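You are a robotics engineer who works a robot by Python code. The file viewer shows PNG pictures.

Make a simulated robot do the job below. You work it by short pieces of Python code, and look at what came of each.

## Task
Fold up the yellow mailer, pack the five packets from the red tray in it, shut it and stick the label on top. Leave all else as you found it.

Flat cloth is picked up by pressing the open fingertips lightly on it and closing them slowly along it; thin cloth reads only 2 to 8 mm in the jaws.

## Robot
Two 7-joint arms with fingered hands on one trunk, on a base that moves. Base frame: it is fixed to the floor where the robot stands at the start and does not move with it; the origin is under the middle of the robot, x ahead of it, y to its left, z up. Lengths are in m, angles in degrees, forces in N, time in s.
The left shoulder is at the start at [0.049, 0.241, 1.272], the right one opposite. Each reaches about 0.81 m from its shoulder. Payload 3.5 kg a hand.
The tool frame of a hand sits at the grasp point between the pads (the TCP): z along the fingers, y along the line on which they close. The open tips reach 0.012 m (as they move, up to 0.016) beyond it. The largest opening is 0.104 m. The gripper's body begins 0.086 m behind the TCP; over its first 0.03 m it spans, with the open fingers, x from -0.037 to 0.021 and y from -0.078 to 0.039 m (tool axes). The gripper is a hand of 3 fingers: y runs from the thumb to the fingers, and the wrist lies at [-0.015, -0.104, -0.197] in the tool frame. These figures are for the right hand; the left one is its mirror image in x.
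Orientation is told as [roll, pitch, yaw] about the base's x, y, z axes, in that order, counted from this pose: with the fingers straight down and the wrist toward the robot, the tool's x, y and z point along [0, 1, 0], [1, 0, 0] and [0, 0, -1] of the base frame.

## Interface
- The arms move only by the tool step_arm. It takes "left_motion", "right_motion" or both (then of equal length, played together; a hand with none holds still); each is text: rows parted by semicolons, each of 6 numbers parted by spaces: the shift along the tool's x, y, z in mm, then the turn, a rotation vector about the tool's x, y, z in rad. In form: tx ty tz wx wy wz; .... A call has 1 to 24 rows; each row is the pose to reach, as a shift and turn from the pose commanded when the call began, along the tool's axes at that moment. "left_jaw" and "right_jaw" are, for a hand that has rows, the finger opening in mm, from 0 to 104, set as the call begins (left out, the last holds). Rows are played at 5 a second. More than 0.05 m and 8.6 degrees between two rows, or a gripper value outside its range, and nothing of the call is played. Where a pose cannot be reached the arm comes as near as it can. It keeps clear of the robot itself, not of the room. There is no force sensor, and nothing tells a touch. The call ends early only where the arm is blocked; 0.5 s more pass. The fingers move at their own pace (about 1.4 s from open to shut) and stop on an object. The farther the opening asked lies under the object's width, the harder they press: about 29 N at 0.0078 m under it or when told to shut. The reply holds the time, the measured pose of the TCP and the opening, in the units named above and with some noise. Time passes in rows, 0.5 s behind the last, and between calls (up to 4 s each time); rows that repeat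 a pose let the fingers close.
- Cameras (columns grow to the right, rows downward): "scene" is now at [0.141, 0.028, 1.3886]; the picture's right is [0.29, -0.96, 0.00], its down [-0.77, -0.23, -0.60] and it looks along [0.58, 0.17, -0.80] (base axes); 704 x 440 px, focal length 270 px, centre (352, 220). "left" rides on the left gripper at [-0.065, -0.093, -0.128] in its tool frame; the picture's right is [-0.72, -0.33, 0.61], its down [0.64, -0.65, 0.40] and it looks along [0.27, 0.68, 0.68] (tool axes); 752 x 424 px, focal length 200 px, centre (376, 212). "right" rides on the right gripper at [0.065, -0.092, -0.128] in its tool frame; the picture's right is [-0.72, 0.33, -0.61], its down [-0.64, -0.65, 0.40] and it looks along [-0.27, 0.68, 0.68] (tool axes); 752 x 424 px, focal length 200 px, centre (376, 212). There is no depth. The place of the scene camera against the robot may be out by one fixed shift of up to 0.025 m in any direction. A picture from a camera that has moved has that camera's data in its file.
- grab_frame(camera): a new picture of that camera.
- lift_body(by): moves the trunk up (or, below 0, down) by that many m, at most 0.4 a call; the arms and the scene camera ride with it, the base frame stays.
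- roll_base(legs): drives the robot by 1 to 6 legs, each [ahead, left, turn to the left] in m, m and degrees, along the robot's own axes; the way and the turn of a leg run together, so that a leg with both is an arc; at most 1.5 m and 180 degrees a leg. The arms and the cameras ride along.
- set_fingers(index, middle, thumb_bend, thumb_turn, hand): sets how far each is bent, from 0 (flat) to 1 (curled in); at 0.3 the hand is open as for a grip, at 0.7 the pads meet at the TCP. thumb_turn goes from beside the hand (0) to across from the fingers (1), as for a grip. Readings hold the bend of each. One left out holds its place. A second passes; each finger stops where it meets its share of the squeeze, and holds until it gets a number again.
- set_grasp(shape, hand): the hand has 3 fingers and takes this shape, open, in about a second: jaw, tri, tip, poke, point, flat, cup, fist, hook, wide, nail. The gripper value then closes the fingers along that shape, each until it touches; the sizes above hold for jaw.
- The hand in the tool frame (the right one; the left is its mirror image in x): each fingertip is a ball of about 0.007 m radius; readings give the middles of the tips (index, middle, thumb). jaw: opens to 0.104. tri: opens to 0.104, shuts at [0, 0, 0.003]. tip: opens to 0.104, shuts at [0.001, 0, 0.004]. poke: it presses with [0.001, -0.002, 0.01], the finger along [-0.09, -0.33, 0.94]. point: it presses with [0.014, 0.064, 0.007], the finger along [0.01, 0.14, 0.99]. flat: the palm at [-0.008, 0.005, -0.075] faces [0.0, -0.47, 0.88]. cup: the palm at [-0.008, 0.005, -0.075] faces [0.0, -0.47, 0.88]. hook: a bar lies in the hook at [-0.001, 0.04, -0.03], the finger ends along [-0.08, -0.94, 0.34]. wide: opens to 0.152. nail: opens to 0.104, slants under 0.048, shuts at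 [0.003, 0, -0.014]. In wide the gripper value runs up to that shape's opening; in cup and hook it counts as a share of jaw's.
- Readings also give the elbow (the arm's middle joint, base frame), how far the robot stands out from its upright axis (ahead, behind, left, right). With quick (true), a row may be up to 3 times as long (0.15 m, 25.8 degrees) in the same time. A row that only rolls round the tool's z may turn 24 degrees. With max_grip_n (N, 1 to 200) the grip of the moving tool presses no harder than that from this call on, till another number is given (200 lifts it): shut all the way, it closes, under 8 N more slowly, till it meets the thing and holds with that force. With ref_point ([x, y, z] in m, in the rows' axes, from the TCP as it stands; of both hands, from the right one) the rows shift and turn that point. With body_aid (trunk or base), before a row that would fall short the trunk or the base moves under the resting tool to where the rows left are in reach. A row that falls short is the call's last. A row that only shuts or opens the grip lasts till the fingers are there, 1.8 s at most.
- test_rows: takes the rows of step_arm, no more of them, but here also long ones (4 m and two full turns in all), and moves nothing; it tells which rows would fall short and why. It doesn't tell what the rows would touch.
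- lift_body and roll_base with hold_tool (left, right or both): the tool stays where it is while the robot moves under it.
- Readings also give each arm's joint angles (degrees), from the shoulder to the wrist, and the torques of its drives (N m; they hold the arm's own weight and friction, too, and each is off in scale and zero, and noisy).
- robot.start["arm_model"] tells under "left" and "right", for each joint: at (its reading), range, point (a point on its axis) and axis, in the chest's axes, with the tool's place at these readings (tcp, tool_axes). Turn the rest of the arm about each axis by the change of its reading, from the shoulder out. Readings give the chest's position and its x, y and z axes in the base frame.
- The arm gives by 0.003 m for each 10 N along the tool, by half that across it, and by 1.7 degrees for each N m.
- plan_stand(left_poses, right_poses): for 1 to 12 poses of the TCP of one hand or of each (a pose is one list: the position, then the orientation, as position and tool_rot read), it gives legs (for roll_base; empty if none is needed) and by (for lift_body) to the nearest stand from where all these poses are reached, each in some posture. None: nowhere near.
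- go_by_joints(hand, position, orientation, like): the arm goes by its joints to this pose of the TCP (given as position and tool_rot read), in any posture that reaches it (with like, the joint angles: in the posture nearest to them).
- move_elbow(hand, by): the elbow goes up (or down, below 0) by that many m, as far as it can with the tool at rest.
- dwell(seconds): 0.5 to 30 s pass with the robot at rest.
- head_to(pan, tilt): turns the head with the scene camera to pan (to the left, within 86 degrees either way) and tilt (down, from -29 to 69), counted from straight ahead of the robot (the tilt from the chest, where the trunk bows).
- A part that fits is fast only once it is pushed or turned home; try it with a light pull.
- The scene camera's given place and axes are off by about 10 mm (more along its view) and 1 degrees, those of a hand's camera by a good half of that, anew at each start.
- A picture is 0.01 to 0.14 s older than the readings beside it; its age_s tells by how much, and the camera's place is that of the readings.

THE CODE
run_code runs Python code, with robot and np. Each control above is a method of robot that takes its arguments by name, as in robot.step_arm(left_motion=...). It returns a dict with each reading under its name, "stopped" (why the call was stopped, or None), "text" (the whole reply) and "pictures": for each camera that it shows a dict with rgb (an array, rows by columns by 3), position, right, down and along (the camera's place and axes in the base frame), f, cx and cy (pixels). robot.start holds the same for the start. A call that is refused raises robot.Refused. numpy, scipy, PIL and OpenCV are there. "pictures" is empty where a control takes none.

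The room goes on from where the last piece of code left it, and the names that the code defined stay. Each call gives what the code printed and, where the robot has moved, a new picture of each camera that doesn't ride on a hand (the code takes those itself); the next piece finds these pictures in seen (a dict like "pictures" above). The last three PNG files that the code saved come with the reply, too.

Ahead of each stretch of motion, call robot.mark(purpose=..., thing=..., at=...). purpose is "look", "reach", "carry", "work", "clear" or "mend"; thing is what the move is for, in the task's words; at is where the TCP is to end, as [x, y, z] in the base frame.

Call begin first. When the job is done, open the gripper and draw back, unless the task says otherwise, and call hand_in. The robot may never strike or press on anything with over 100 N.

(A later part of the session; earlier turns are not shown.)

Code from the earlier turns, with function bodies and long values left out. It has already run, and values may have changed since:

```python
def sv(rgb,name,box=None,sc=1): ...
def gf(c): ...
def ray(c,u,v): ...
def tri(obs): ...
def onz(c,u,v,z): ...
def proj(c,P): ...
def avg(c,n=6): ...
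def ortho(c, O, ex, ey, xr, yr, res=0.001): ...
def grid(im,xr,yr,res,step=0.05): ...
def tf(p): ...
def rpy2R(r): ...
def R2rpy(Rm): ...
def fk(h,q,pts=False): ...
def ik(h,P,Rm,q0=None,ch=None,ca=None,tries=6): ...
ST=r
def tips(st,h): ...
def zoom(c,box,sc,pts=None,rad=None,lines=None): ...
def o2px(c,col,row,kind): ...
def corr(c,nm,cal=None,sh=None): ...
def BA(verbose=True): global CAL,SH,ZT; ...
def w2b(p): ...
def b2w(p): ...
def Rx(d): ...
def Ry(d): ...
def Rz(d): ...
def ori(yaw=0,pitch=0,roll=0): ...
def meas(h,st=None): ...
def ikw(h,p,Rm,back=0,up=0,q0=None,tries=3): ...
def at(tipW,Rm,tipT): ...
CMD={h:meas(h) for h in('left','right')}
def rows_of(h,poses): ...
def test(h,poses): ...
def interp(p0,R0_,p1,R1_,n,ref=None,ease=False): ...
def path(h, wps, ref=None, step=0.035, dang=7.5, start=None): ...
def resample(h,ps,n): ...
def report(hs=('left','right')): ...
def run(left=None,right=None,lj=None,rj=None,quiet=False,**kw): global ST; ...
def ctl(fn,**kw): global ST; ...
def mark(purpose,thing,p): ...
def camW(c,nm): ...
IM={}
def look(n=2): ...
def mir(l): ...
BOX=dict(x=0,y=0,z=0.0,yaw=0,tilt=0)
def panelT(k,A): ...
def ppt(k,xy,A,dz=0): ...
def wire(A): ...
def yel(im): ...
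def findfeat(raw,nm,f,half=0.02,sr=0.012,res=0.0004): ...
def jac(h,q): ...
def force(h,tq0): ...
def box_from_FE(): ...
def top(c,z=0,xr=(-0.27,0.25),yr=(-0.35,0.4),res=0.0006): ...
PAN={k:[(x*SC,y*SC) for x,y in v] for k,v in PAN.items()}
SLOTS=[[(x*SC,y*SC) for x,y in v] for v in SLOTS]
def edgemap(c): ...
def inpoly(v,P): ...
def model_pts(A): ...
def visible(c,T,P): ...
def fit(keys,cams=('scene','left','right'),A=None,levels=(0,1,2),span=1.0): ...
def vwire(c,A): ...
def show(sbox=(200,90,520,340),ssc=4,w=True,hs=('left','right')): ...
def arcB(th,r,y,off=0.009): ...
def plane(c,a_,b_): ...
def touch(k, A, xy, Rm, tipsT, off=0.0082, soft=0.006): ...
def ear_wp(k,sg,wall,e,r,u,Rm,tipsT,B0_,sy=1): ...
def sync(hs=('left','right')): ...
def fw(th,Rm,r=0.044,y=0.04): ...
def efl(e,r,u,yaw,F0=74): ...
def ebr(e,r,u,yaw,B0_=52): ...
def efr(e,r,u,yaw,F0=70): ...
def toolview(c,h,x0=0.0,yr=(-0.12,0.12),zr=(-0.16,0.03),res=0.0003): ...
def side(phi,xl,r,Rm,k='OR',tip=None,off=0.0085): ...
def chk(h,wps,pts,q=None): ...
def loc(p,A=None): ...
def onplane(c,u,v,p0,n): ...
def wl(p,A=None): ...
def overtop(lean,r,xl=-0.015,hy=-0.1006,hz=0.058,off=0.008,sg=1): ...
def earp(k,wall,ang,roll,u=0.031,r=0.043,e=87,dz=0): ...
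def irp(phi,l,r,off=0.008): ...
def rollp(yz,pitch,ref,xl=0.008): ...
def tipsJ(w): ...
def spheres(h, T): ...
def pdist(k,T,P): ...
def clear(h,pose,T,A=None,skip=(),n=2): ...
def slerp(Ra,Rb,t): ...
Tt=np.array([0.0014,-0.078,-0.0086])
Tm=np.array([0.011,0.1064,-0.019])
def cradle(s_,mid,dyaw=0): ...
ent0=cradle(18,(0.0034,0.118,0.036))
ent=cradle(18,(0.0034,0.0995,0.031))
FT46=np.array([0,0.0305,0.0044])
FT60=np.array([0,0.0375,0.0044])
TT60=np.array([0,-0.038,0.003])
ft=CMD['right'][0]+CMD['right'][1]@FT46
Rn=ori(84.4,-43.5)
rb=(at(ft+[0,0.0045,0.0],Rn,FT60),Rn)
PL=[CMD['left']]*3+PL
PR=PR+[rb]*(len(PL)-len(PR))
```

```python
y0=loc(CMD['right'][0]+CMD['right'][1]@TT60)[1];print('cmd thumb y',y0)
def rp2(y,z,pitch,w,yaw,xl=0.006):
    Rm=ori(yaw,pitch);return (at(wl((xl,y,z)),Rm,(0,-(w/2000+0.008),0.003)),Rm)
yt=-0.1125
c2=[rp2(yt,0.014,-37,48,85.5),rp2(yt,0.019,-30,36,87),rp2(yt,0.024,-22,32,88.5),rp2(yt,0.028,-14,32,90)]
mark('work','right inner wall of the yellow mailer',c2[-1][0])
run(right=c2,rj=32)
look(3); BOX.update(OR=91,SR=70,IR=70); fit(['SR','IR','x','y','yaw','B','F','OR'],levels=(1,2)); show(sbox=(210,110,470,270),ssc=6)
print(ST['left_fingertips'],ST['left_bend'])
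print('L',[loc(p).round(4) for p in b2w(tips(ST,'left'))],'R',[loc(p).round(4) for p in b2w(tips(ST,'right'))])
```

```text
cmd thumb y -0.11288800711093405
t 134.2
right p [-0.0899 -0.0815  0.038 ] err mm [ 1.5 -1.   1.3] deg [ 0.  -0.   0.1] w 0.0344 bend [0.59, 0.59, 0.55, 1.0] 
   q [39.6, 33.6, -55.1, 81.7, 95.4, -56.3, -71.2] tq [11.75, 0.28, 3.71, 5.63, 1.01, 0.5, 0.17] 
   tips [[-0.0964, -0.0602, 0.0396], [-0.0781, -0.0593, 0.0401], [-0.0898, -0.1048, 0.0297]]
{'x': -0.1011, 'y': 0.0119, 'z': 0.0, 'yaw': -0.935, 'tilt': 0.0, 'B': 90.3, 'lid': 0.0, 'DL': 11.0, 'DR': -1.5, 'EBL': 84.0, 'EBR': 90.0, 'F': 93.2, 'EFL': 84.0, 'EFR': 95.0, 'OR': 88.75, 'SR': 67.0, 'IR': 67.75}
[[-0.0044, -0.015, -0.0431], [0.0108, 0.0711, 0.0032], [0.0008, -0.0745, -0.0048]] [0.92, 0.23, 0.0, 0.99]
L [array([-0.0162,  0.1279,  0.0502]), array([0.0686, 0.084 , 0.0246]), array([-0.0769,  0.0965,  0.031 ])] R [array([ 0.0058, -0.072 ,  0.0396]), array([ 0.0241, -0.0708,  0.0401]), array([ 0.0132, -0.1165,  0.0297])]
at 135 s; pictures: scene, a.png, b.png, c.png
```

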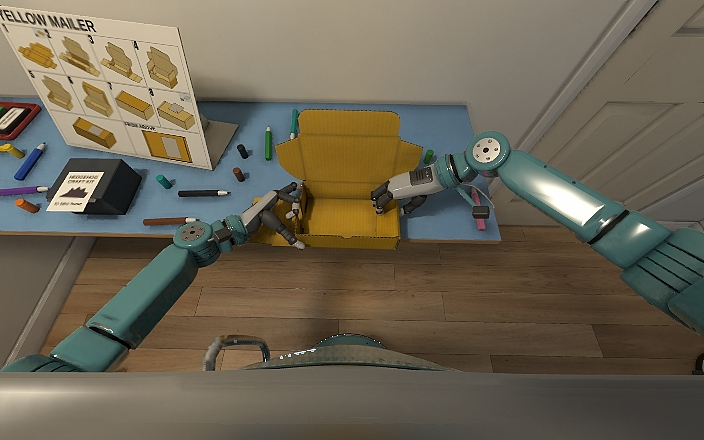

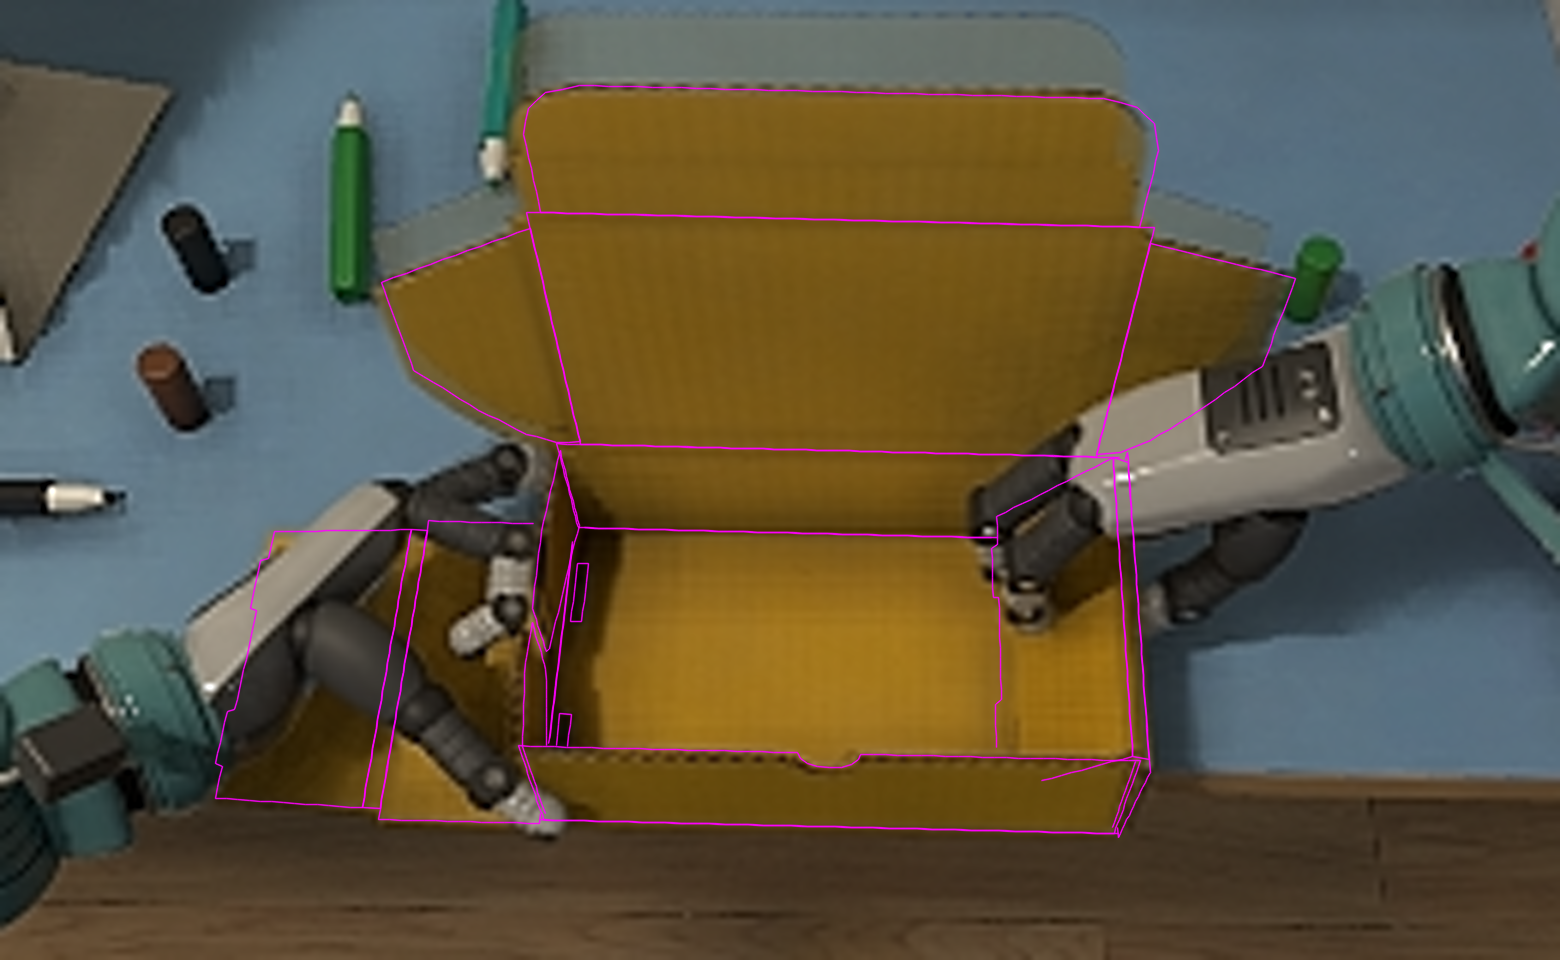

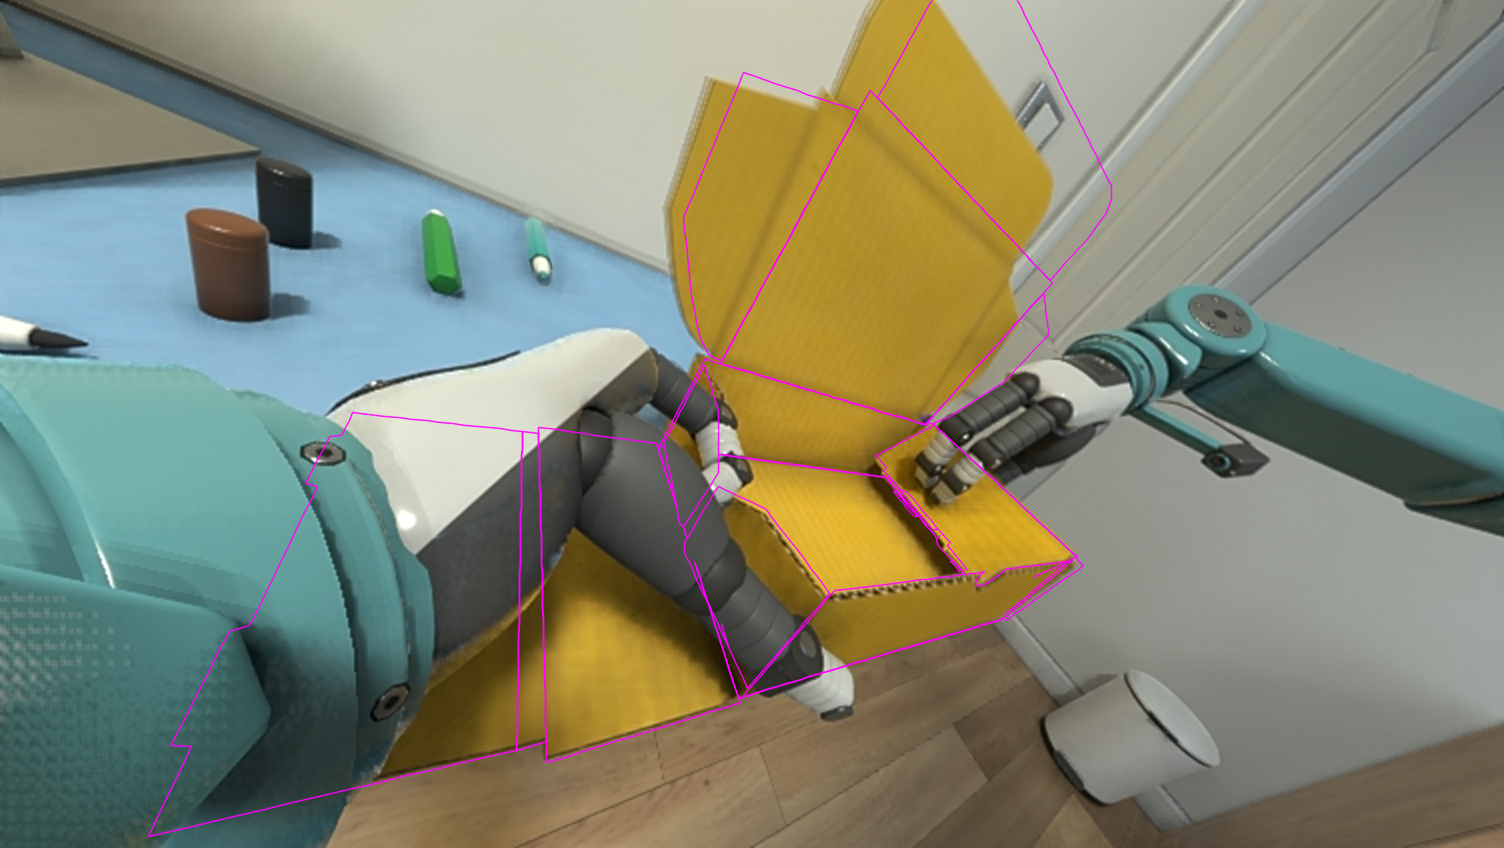

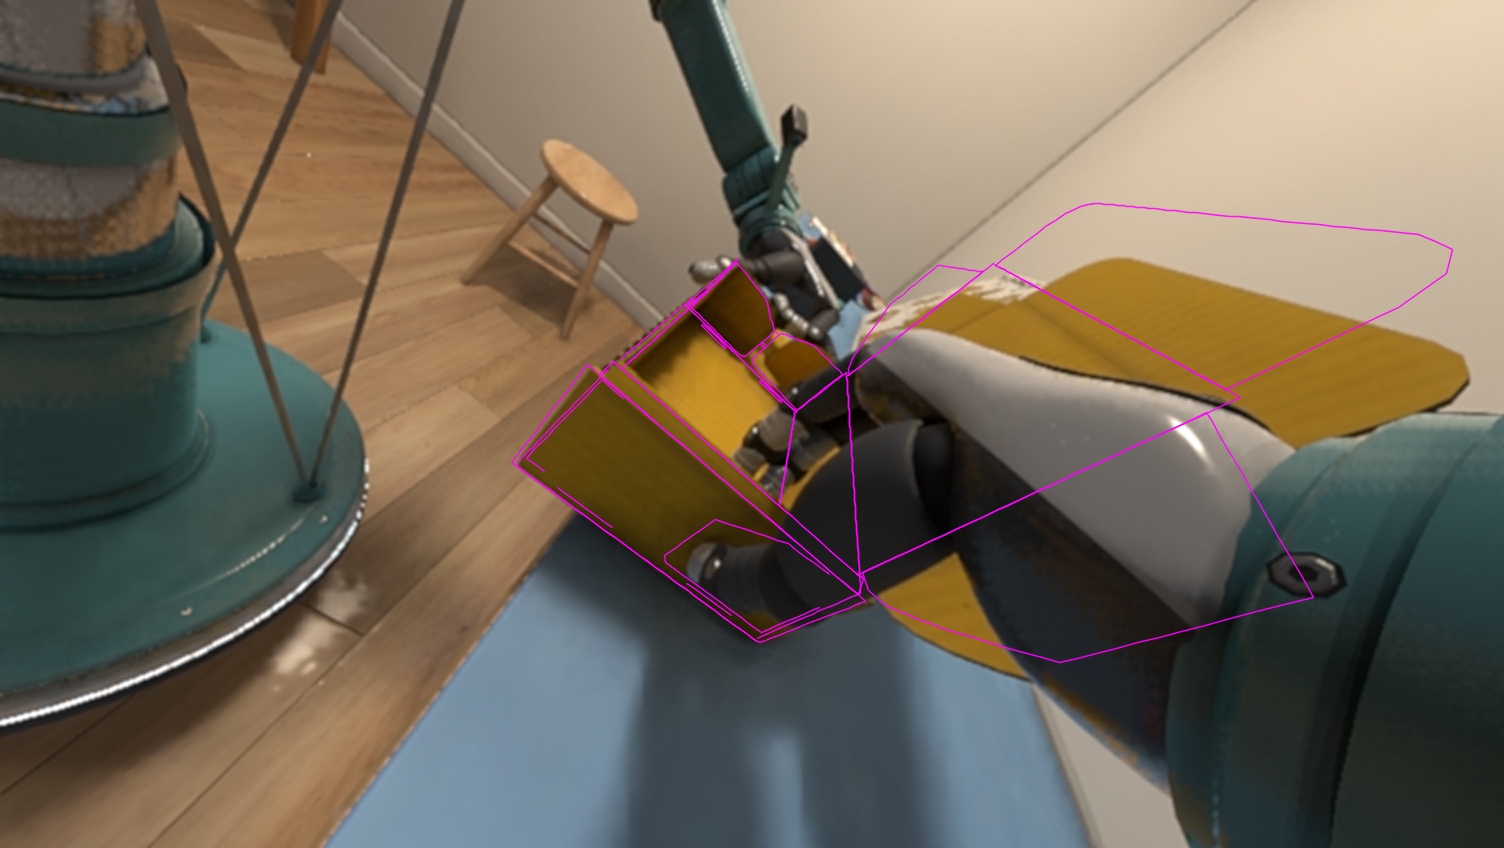

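```python
r_=robot.grab_frame(camera='scene'); print(r_['text'][:1500])
look(3); BOX.update(B=84,F=88,x=-0.099,yaw=-0.3); fit(['B','lid','x','y','yaw','F','OR','SR','IR'],levels=(0,1,2),span=0.7); show(sbox=(210,100,470,270),ssc=6)
```

```text
taken
{'x': -0.1005, 'y': 0.0119, 'z': 0.0, 'yaw': -0.965, 'tilt': 0.0, 'B': 81.9, 'lid': -0.75, 'DL': 11.0, 'DR': -1.5, 'EBL': 84.0, 'EBR': 90.0, 'F': 89.35, 'EFL': 84.0, 'EFR': 95.0, 'OR': 90.1, 'SR': 61.45, 'IR': 63.55}
at 135 s; pictures: a.png, b.png, c.png
```

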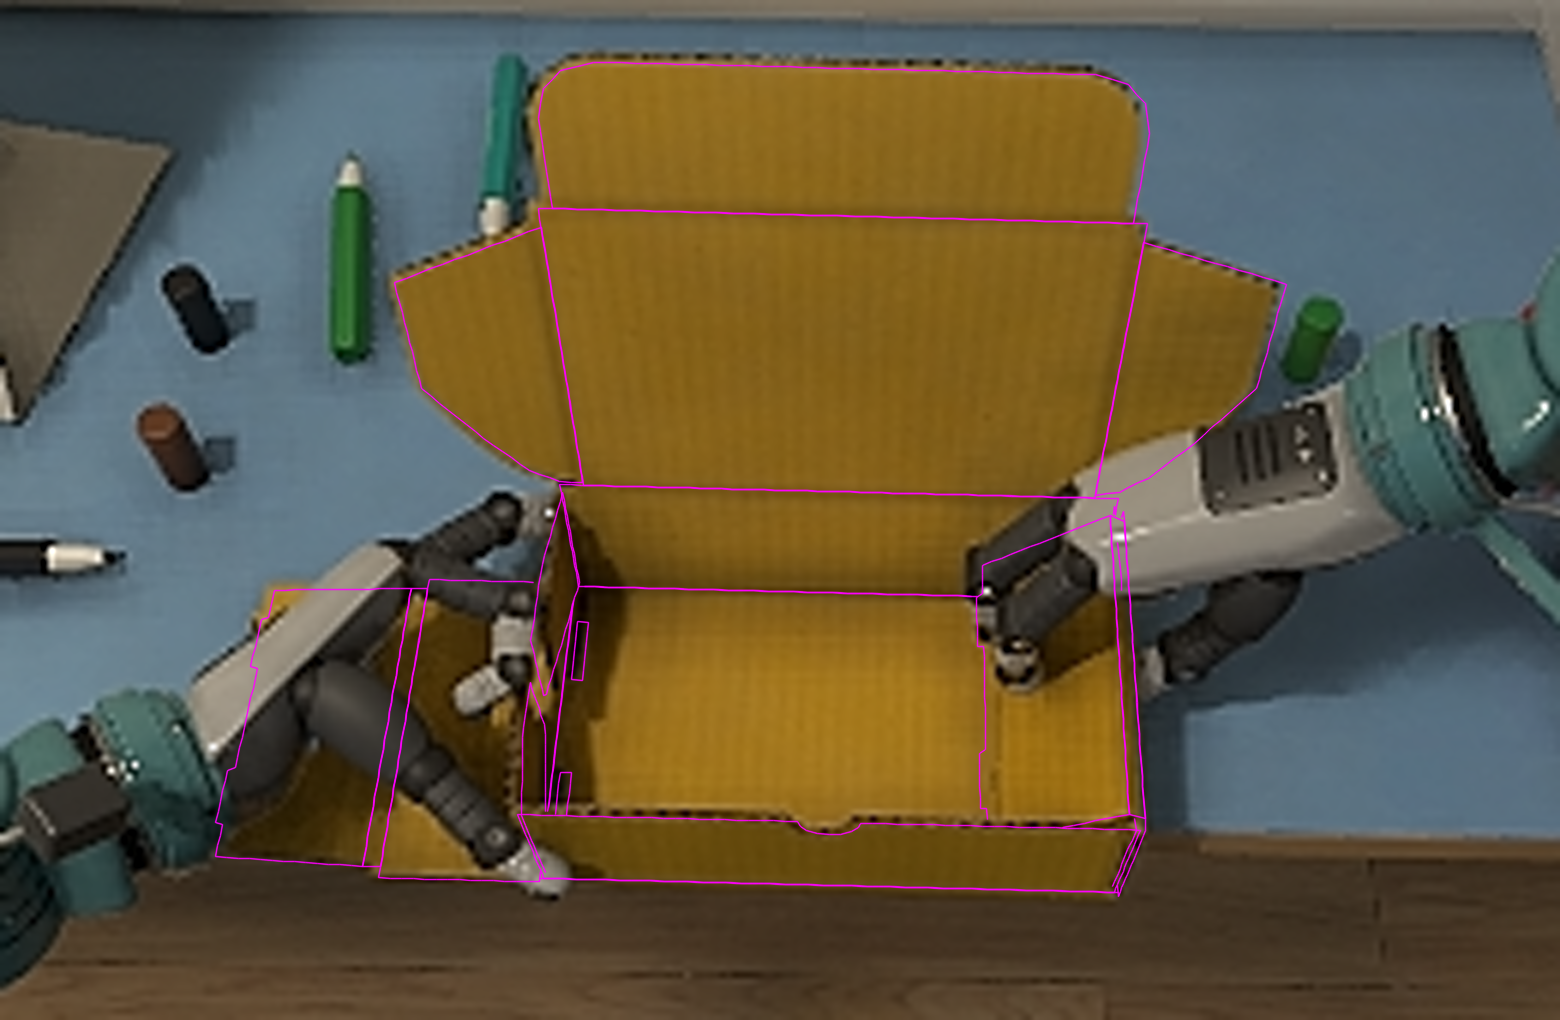

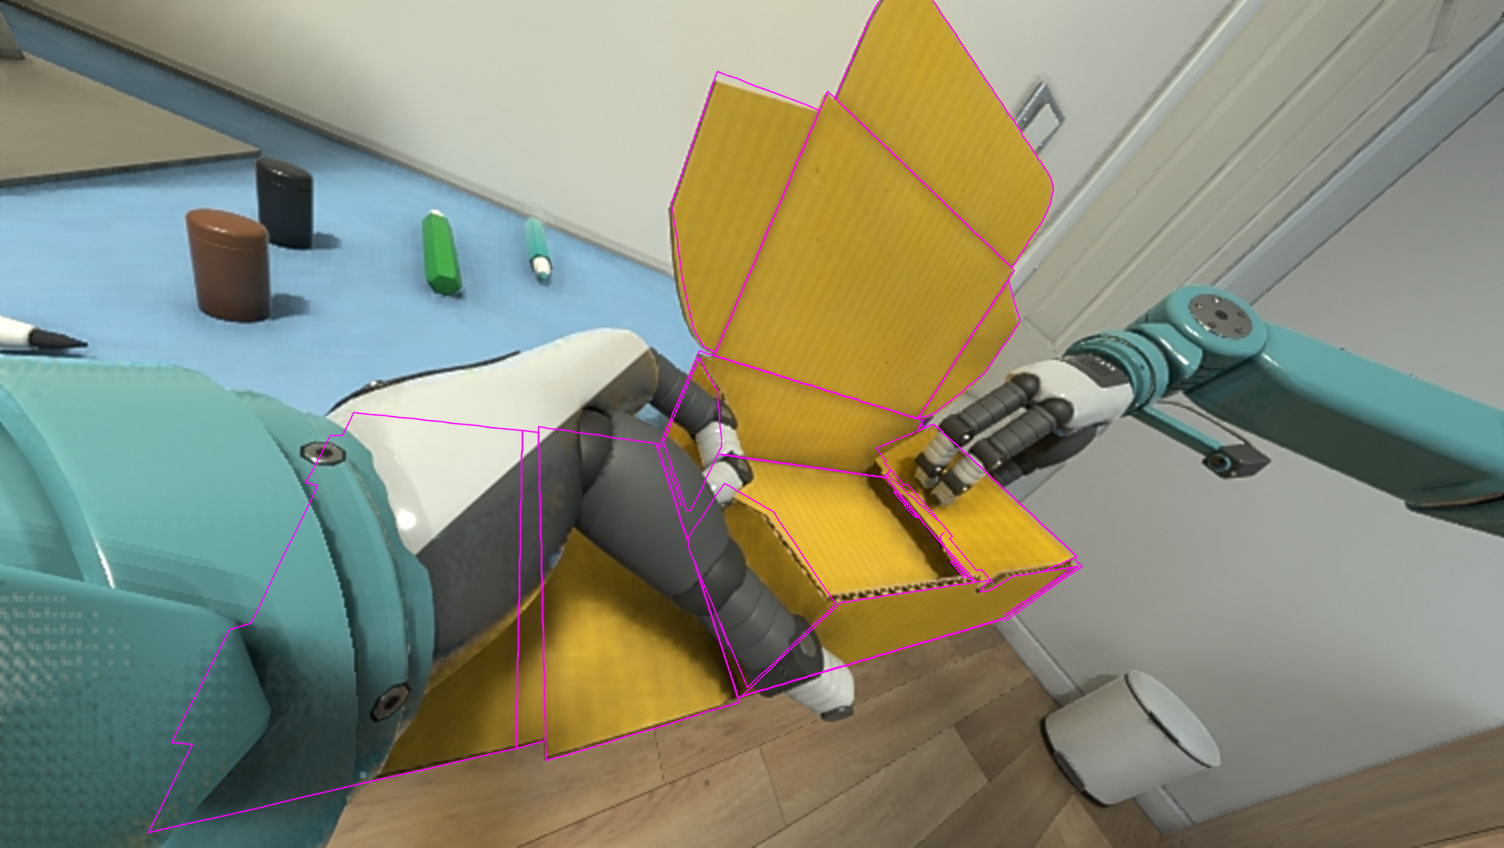

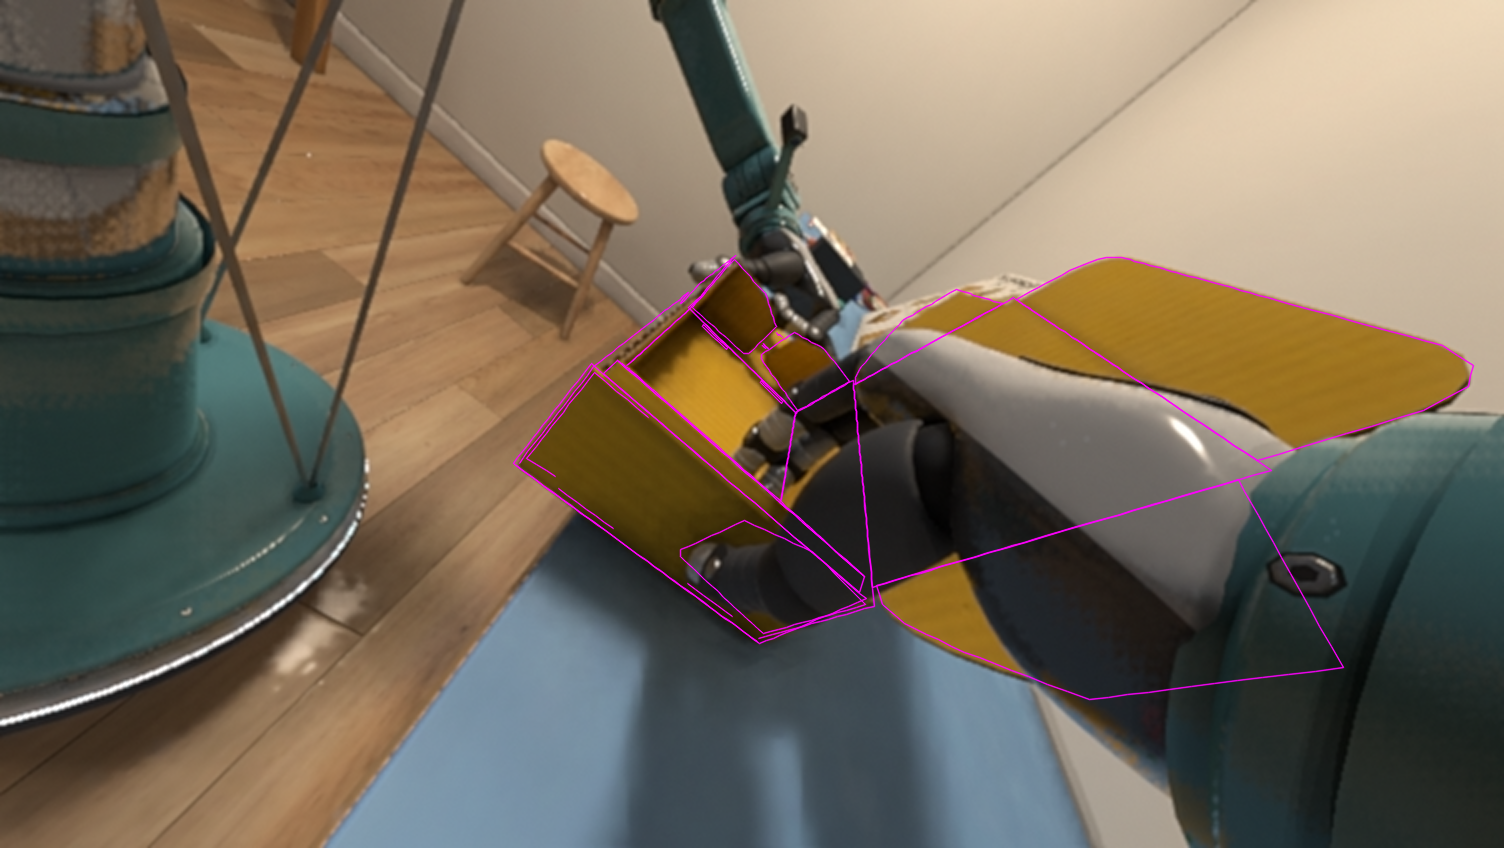

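```python
ctl('set_fingers',hand='left',middle=0.23)
print(ST['left_fingertips'],ST['left_bend'])
yt=-0.1145
c3=[rp2(yt,0.028,-9,22,89.3,xl=0.008),rp2(yt,0.028,-4,12,89.2,xl=0.006),rp2(yt,0.028,0,7,89.2,xl=0.004)]
mark('work','right inner wall of the yellow mailer',c3[-1][0])
run(right=c3+[c3[-1]],rj=0); report(('left',))
look(3); BOX.update(OR=90,SR=80,IR=92,B=88); fit(['B','x','y','yaw','F','OR'],levels=(0,1,2),span=0.7); show(sbox=(210,100,470,270),ssc=6)
print('R',[loc(p).round(4) for p in b2w(tips(ST,'right'))])
sv(np.clip(zoom(IM['left'],(425,195,555,325),9).astype(float)*1.5,0,255),'b.png')
```

```text
[[-0.0044, -0.015, -0.0431], [0.0115, 0.0687, 0.0028], [-0.0002, -0.0742, -0.0054]] [0.92, 0.24, 0.0, 0.99]
t 138.0
right p [-0.0975 -0.092   0.0328] err mm [ 0.8 -0.9  1.8] deg [-0.  -0.1 -0.3] w 0.012 bend [0.7, 0.7, 0.64, 1.0] 
   q [45.6, 34.6, -64.0, 88.1, 80.1, -57.5, -52.0] tq [11.03, -0.36, 3.86, 4.91, 0.87, 0.36, 0.15] 
   tips [[-0.1077, -0.0826, 0.03], [-0.0866, -0.083, 0.0303], [-0.0994, -0.1021, 0.032]]
left p [-0.1036  0.0989  0.0323] err mm [-0.1 -0.3  0.2] deg [ 0.3  0.1 -0.3] w 0.0553 bend [0.92, 0.22, 0.0, 0.99] 
   q [6.0, 23.7, -23.2, 78.1, 115.8, -38.2, -26.3] tq [4.91, 2.15, 2.03, 5.54, 0.57, -0.01, 0.07] 
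   tips [[-0.1161, 0.1395, 0.0495], [-0.0299, 0.0956, 0.0232], [-0.178, 0.1097, 0.0306]]
{'x': -0.1064, 'y': 0.0105, 'z': 0.0, 'yaw': -3.345, 'tilt': 0.0, 'B': 92.05, 'lid': -0.75, 'DL': 11.0, 'DR': -1.5, 'EBL': 84.0, 'EBR': 90.0, 'F': 92.5, 'EFL': 84.0, 'EFR': 95.0, 'OR': 89.25, 'SR': 80.0, 'IR': 92.0}
R [array([ 0.0041, -0.093 ,  0.03  ]), array([ 0.0252, -0.0922,  0.0303]), array([ 0.0136, -0.112 ,  0.032 ])]
at 138 s; pictures: scene, a.png, c.png, b.png
```

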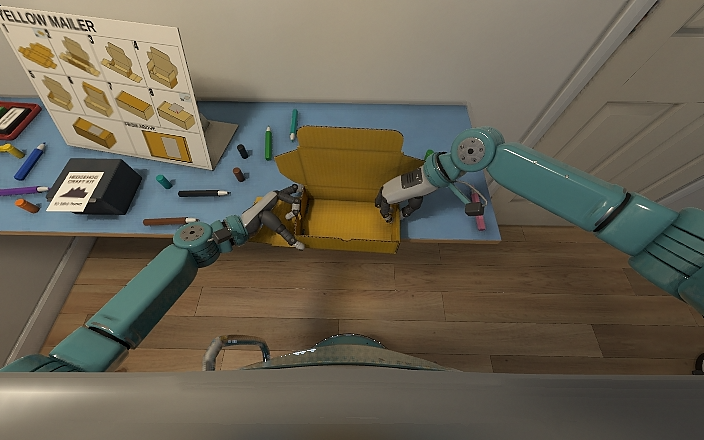

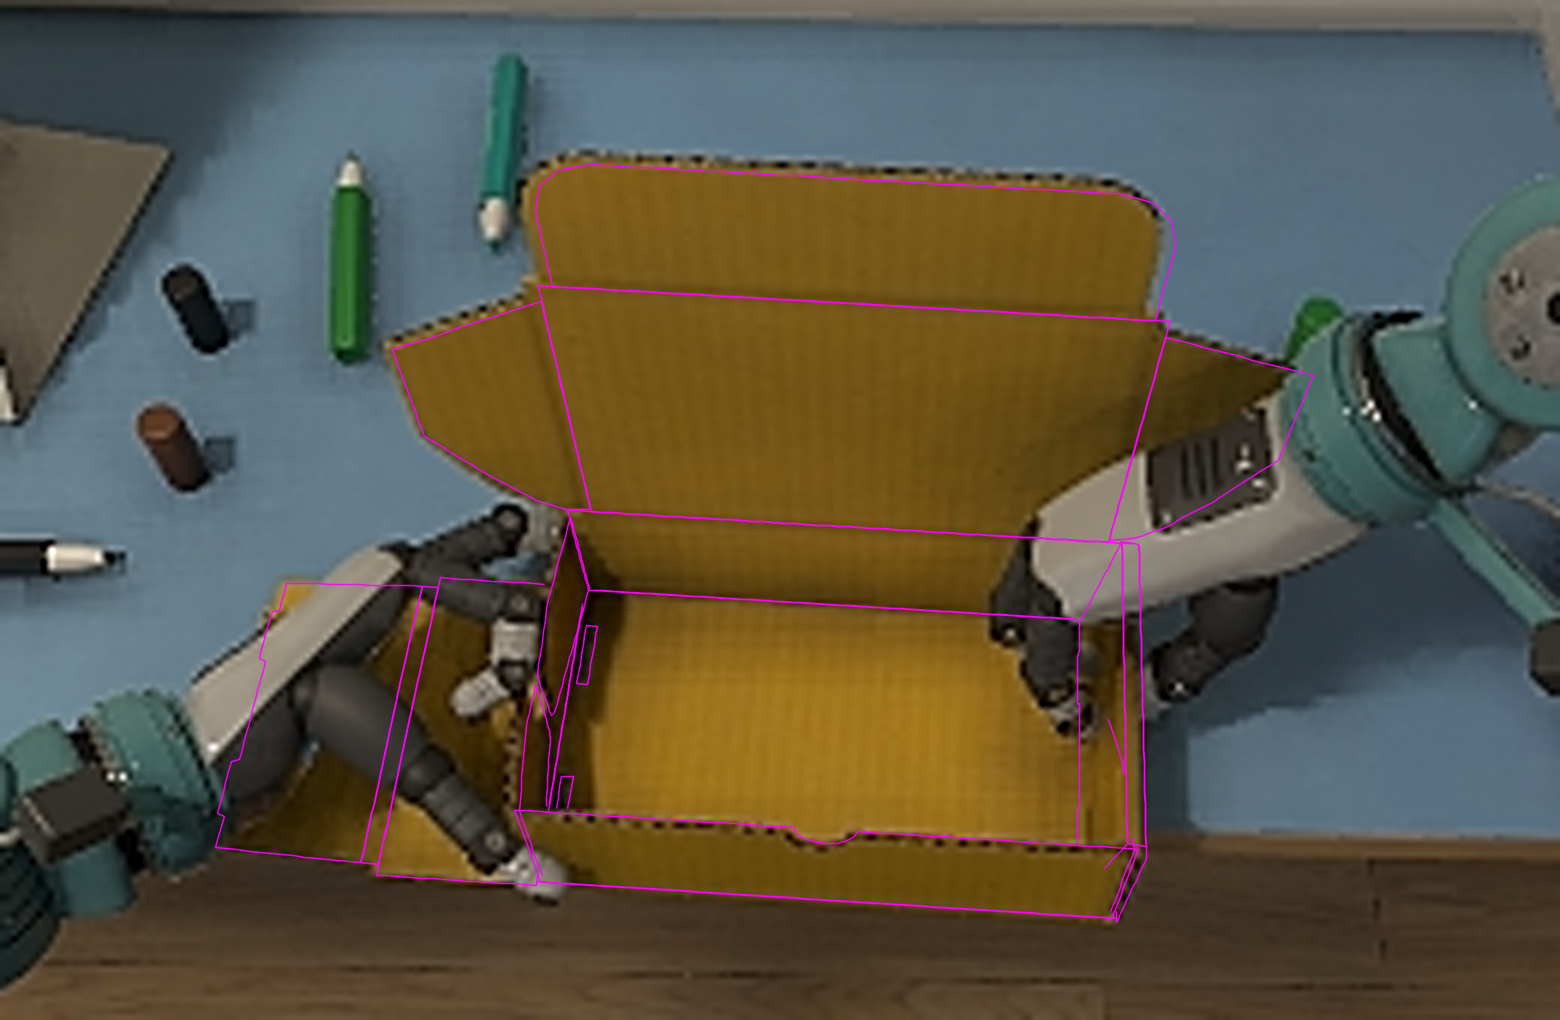

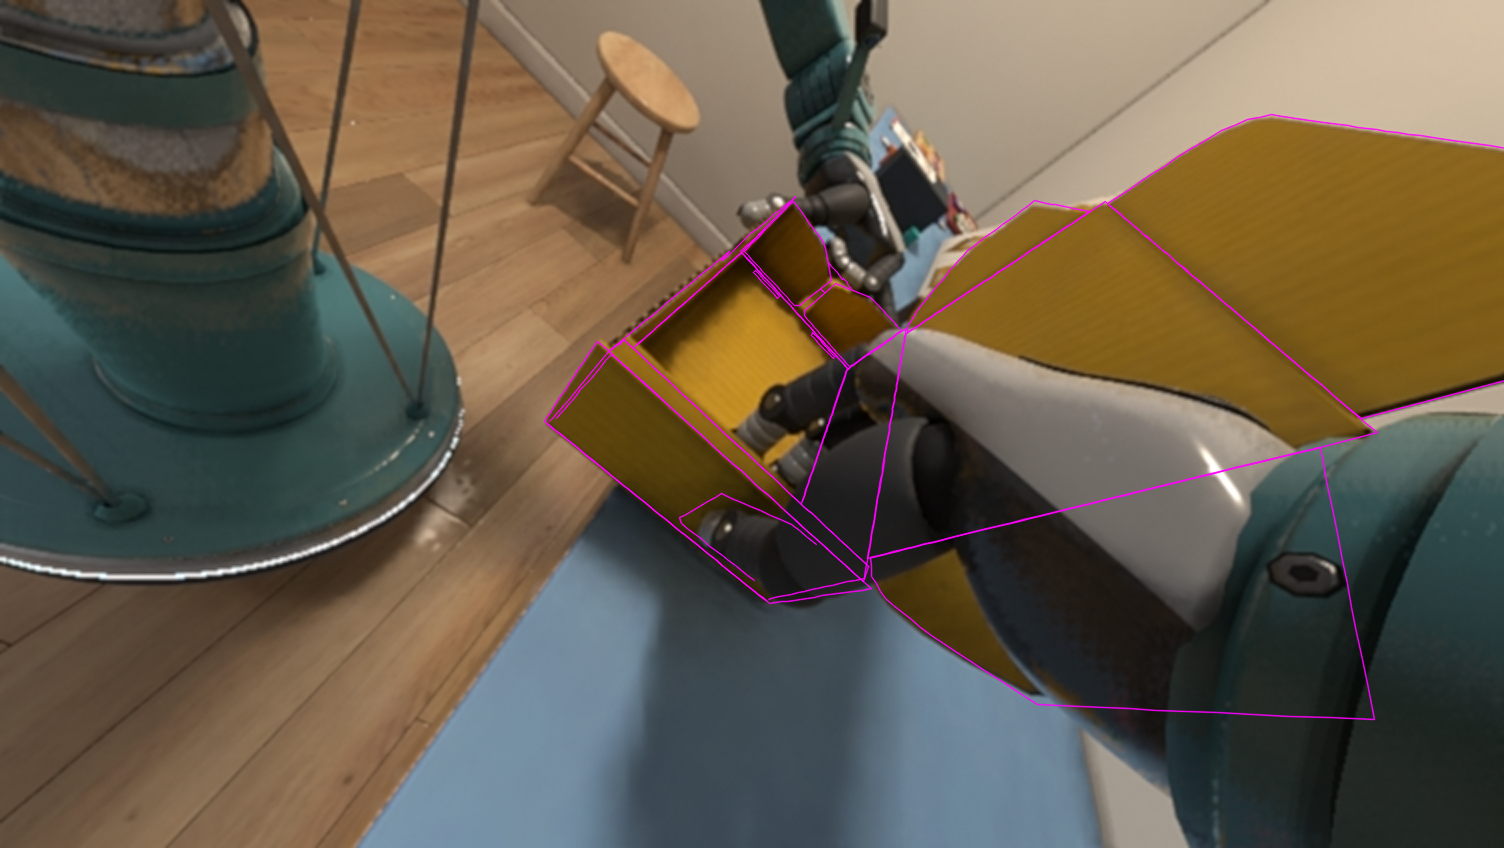

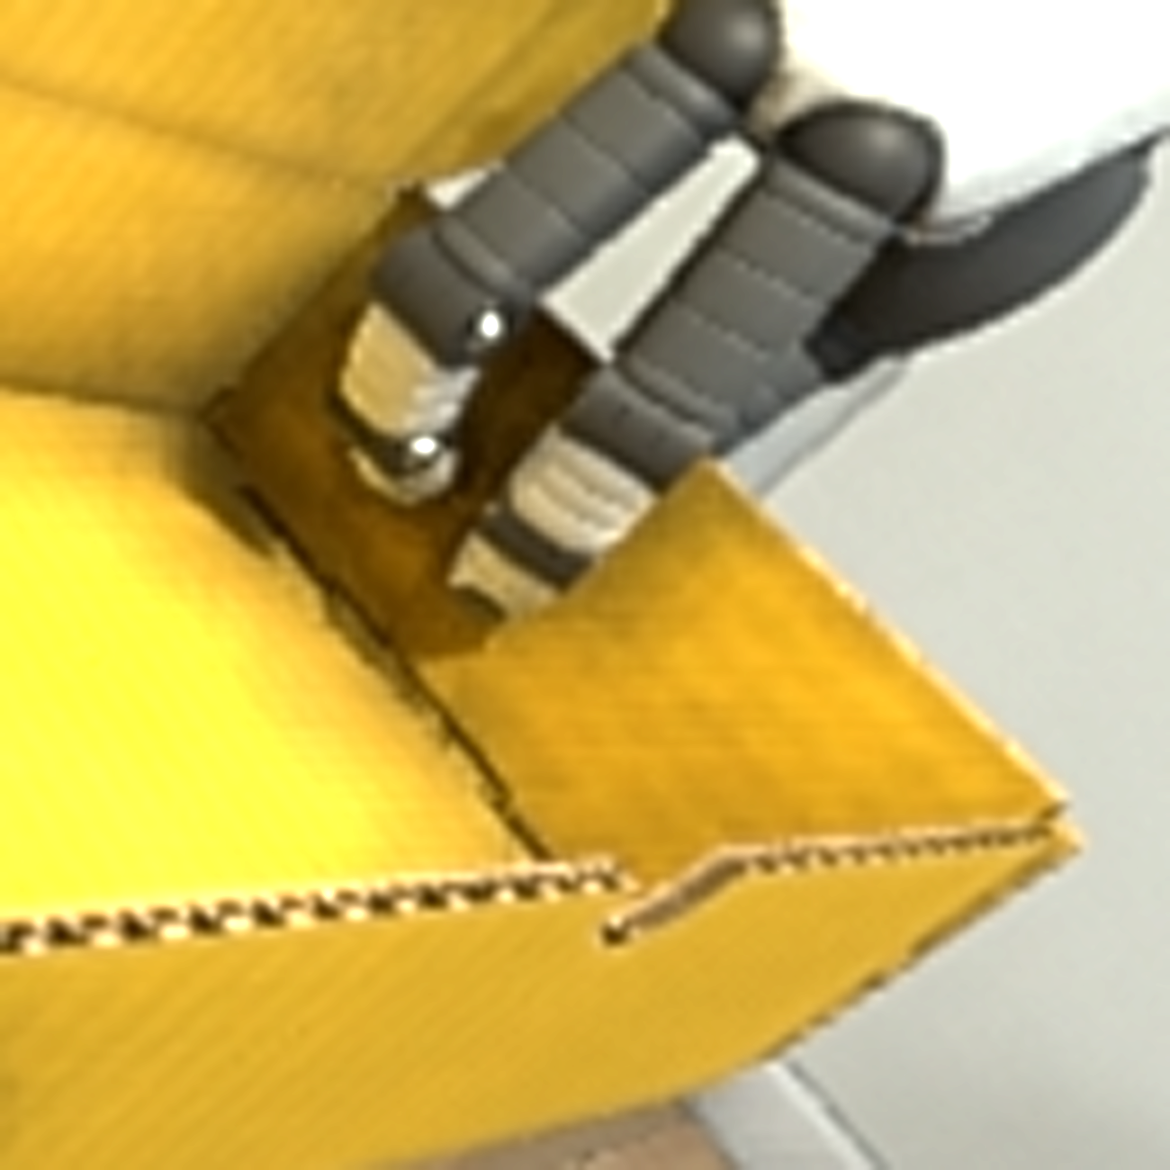

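```python
BOX.update(SR=90,IR=90,OR=90)
Lc=camW(avg('left',10),'left');Rc_=camW(avg('right',6),'right');Sc=camW(avg('scene',8),'scene')
def pw(k): 
    v=PAN[k]+PAN[k][:1];return [np.array([ppt(k,p,BOX) for p in v])]
sl=[np.array([ppt('base',p,BOX) for p in v+v[:1]]) for v in SLOTS]
a=np.clip(zoom(Lc,(435,225,505,305),10).astype(float)*1.7,0,255);b=np.clip(zoom(Lc,(435,225,505,305),10,lines=pw('IR')+sl).astype(float)*1.7,0,255)
sv(np.hstack([a,b]),'a.png')
a=np.clip(zoom(Rc_,(265,160,345,240),9).astype(float)*1.7,0,255);b=np.clip(zoom(Rc_,(265,160,345,240),9,lines=pw('SR')+pw('OR')).astype(float)*1.7,0,255)
sv(np.hstack([a,b]),'b.png')
a=np.clip(zoom(Sc,(375,195,415,260),14).astype(float)*1.5,0,255);b=np.clip(zoom(Sc,(375,195,415,260),14,lines=pw('IR')+pw('OR')+sl).astype(float)*1.5,0,255)
sv(np.hstack([a,b]),'c.png'); print(SLOTS, ST['text'])
```

```text
[[(0.020274500000000004, 0.09959230000000001), (0.020274500000000004, 0.10394389999999999), (0.0469775, 0.10394389999999999), (0.0469775, 0.09959230000000001)], [(0.020274500000000004, -0.10394389999999999), (0.020274500000000004, -0.09959230000000001), (0.0469775, -0.09959230000000001), (0.0469775, -0.10394389999999999)], [(-0.0469775, 0.09959230000000001), (-0.0469775, 0.10394389999999999), (-0.020274500000000004, 0.10394389999999999), (-0.020274500000000004, 0.09959230000000001)], [(-0.0469775, -0.10394389999999999), (-0.0469775, -0.09959230000000001), (-0.020274500000000004, -0.09959230000000001), (-0.020274500000000004, -0.10394389999999999)]] t: 138.0
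left_position: [0.5046, 0.1413, 0.8343]
left_tool_rot: [-71.7, -2.0, 13.0]
left_gripper_width: 0.0553
left_shape: fingers
left_bend: [0.92, 0.22, 0.0, 0.99]
left_fingertips: [[-0.0044, -0.015, -0.0431], [0.0118, 0.0733, 0.0014], [0.0007, -0.0751, -0.0051]]
left_joint angles: [6.0, 23.7, -23.2, 78.1, 115.8, -38.2, -26.3]
left_joint torques: [4.91, 2.15, 2.03, 5.54, 0.57, -0.01, 0.07]
left_elbow: [0.1065, 0.2877, 0.9937]
right_position: [0.5675, -0.0391, 0.8348]
right_tool_rot: [-0.1, 0.0, 106.3]
right_gripper_width: 0.012
right_shape: wide
right_bend: [0.7, 0.7, 0.64, 1.0]
right_fingertips: [[0.0104, 0.0092, 0.0028], [-0.0107, 0.0092, 0.0025], [0.0017, -0.0101, 0.0008]]
right_joint angles: [45.6, 34.6, -64.0, 88.1, 80.1, -57.5, -52.0]
right_joint torques: [11.03, -0.36, 3.86, 4.91, 0.87, 0.36, 0.15]
right_elbow: [0.4698, -0.3727, 1.0834]
right joints allow a turn about the tool's z of: [160.0, -140.0]
trunk travel left (down, up): [-0.368, 0.386]
robot x, y, heading: [0.1303, -0.0736, 18.0]
stands out: [0.505, 0.24, 0.422, 0.466]
chest position: [0.1617, -0.0637, 1.2739]
chest axes: [[0.9491, 0.3047, -0.0795], [-0.3057, 0.9521, 0.0], [0.0757, 0.0243, 0.9968]]
head pan, tilt: [0.0, 62.1]
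at 138 s; pictures: a.png, b.png, c.png
```

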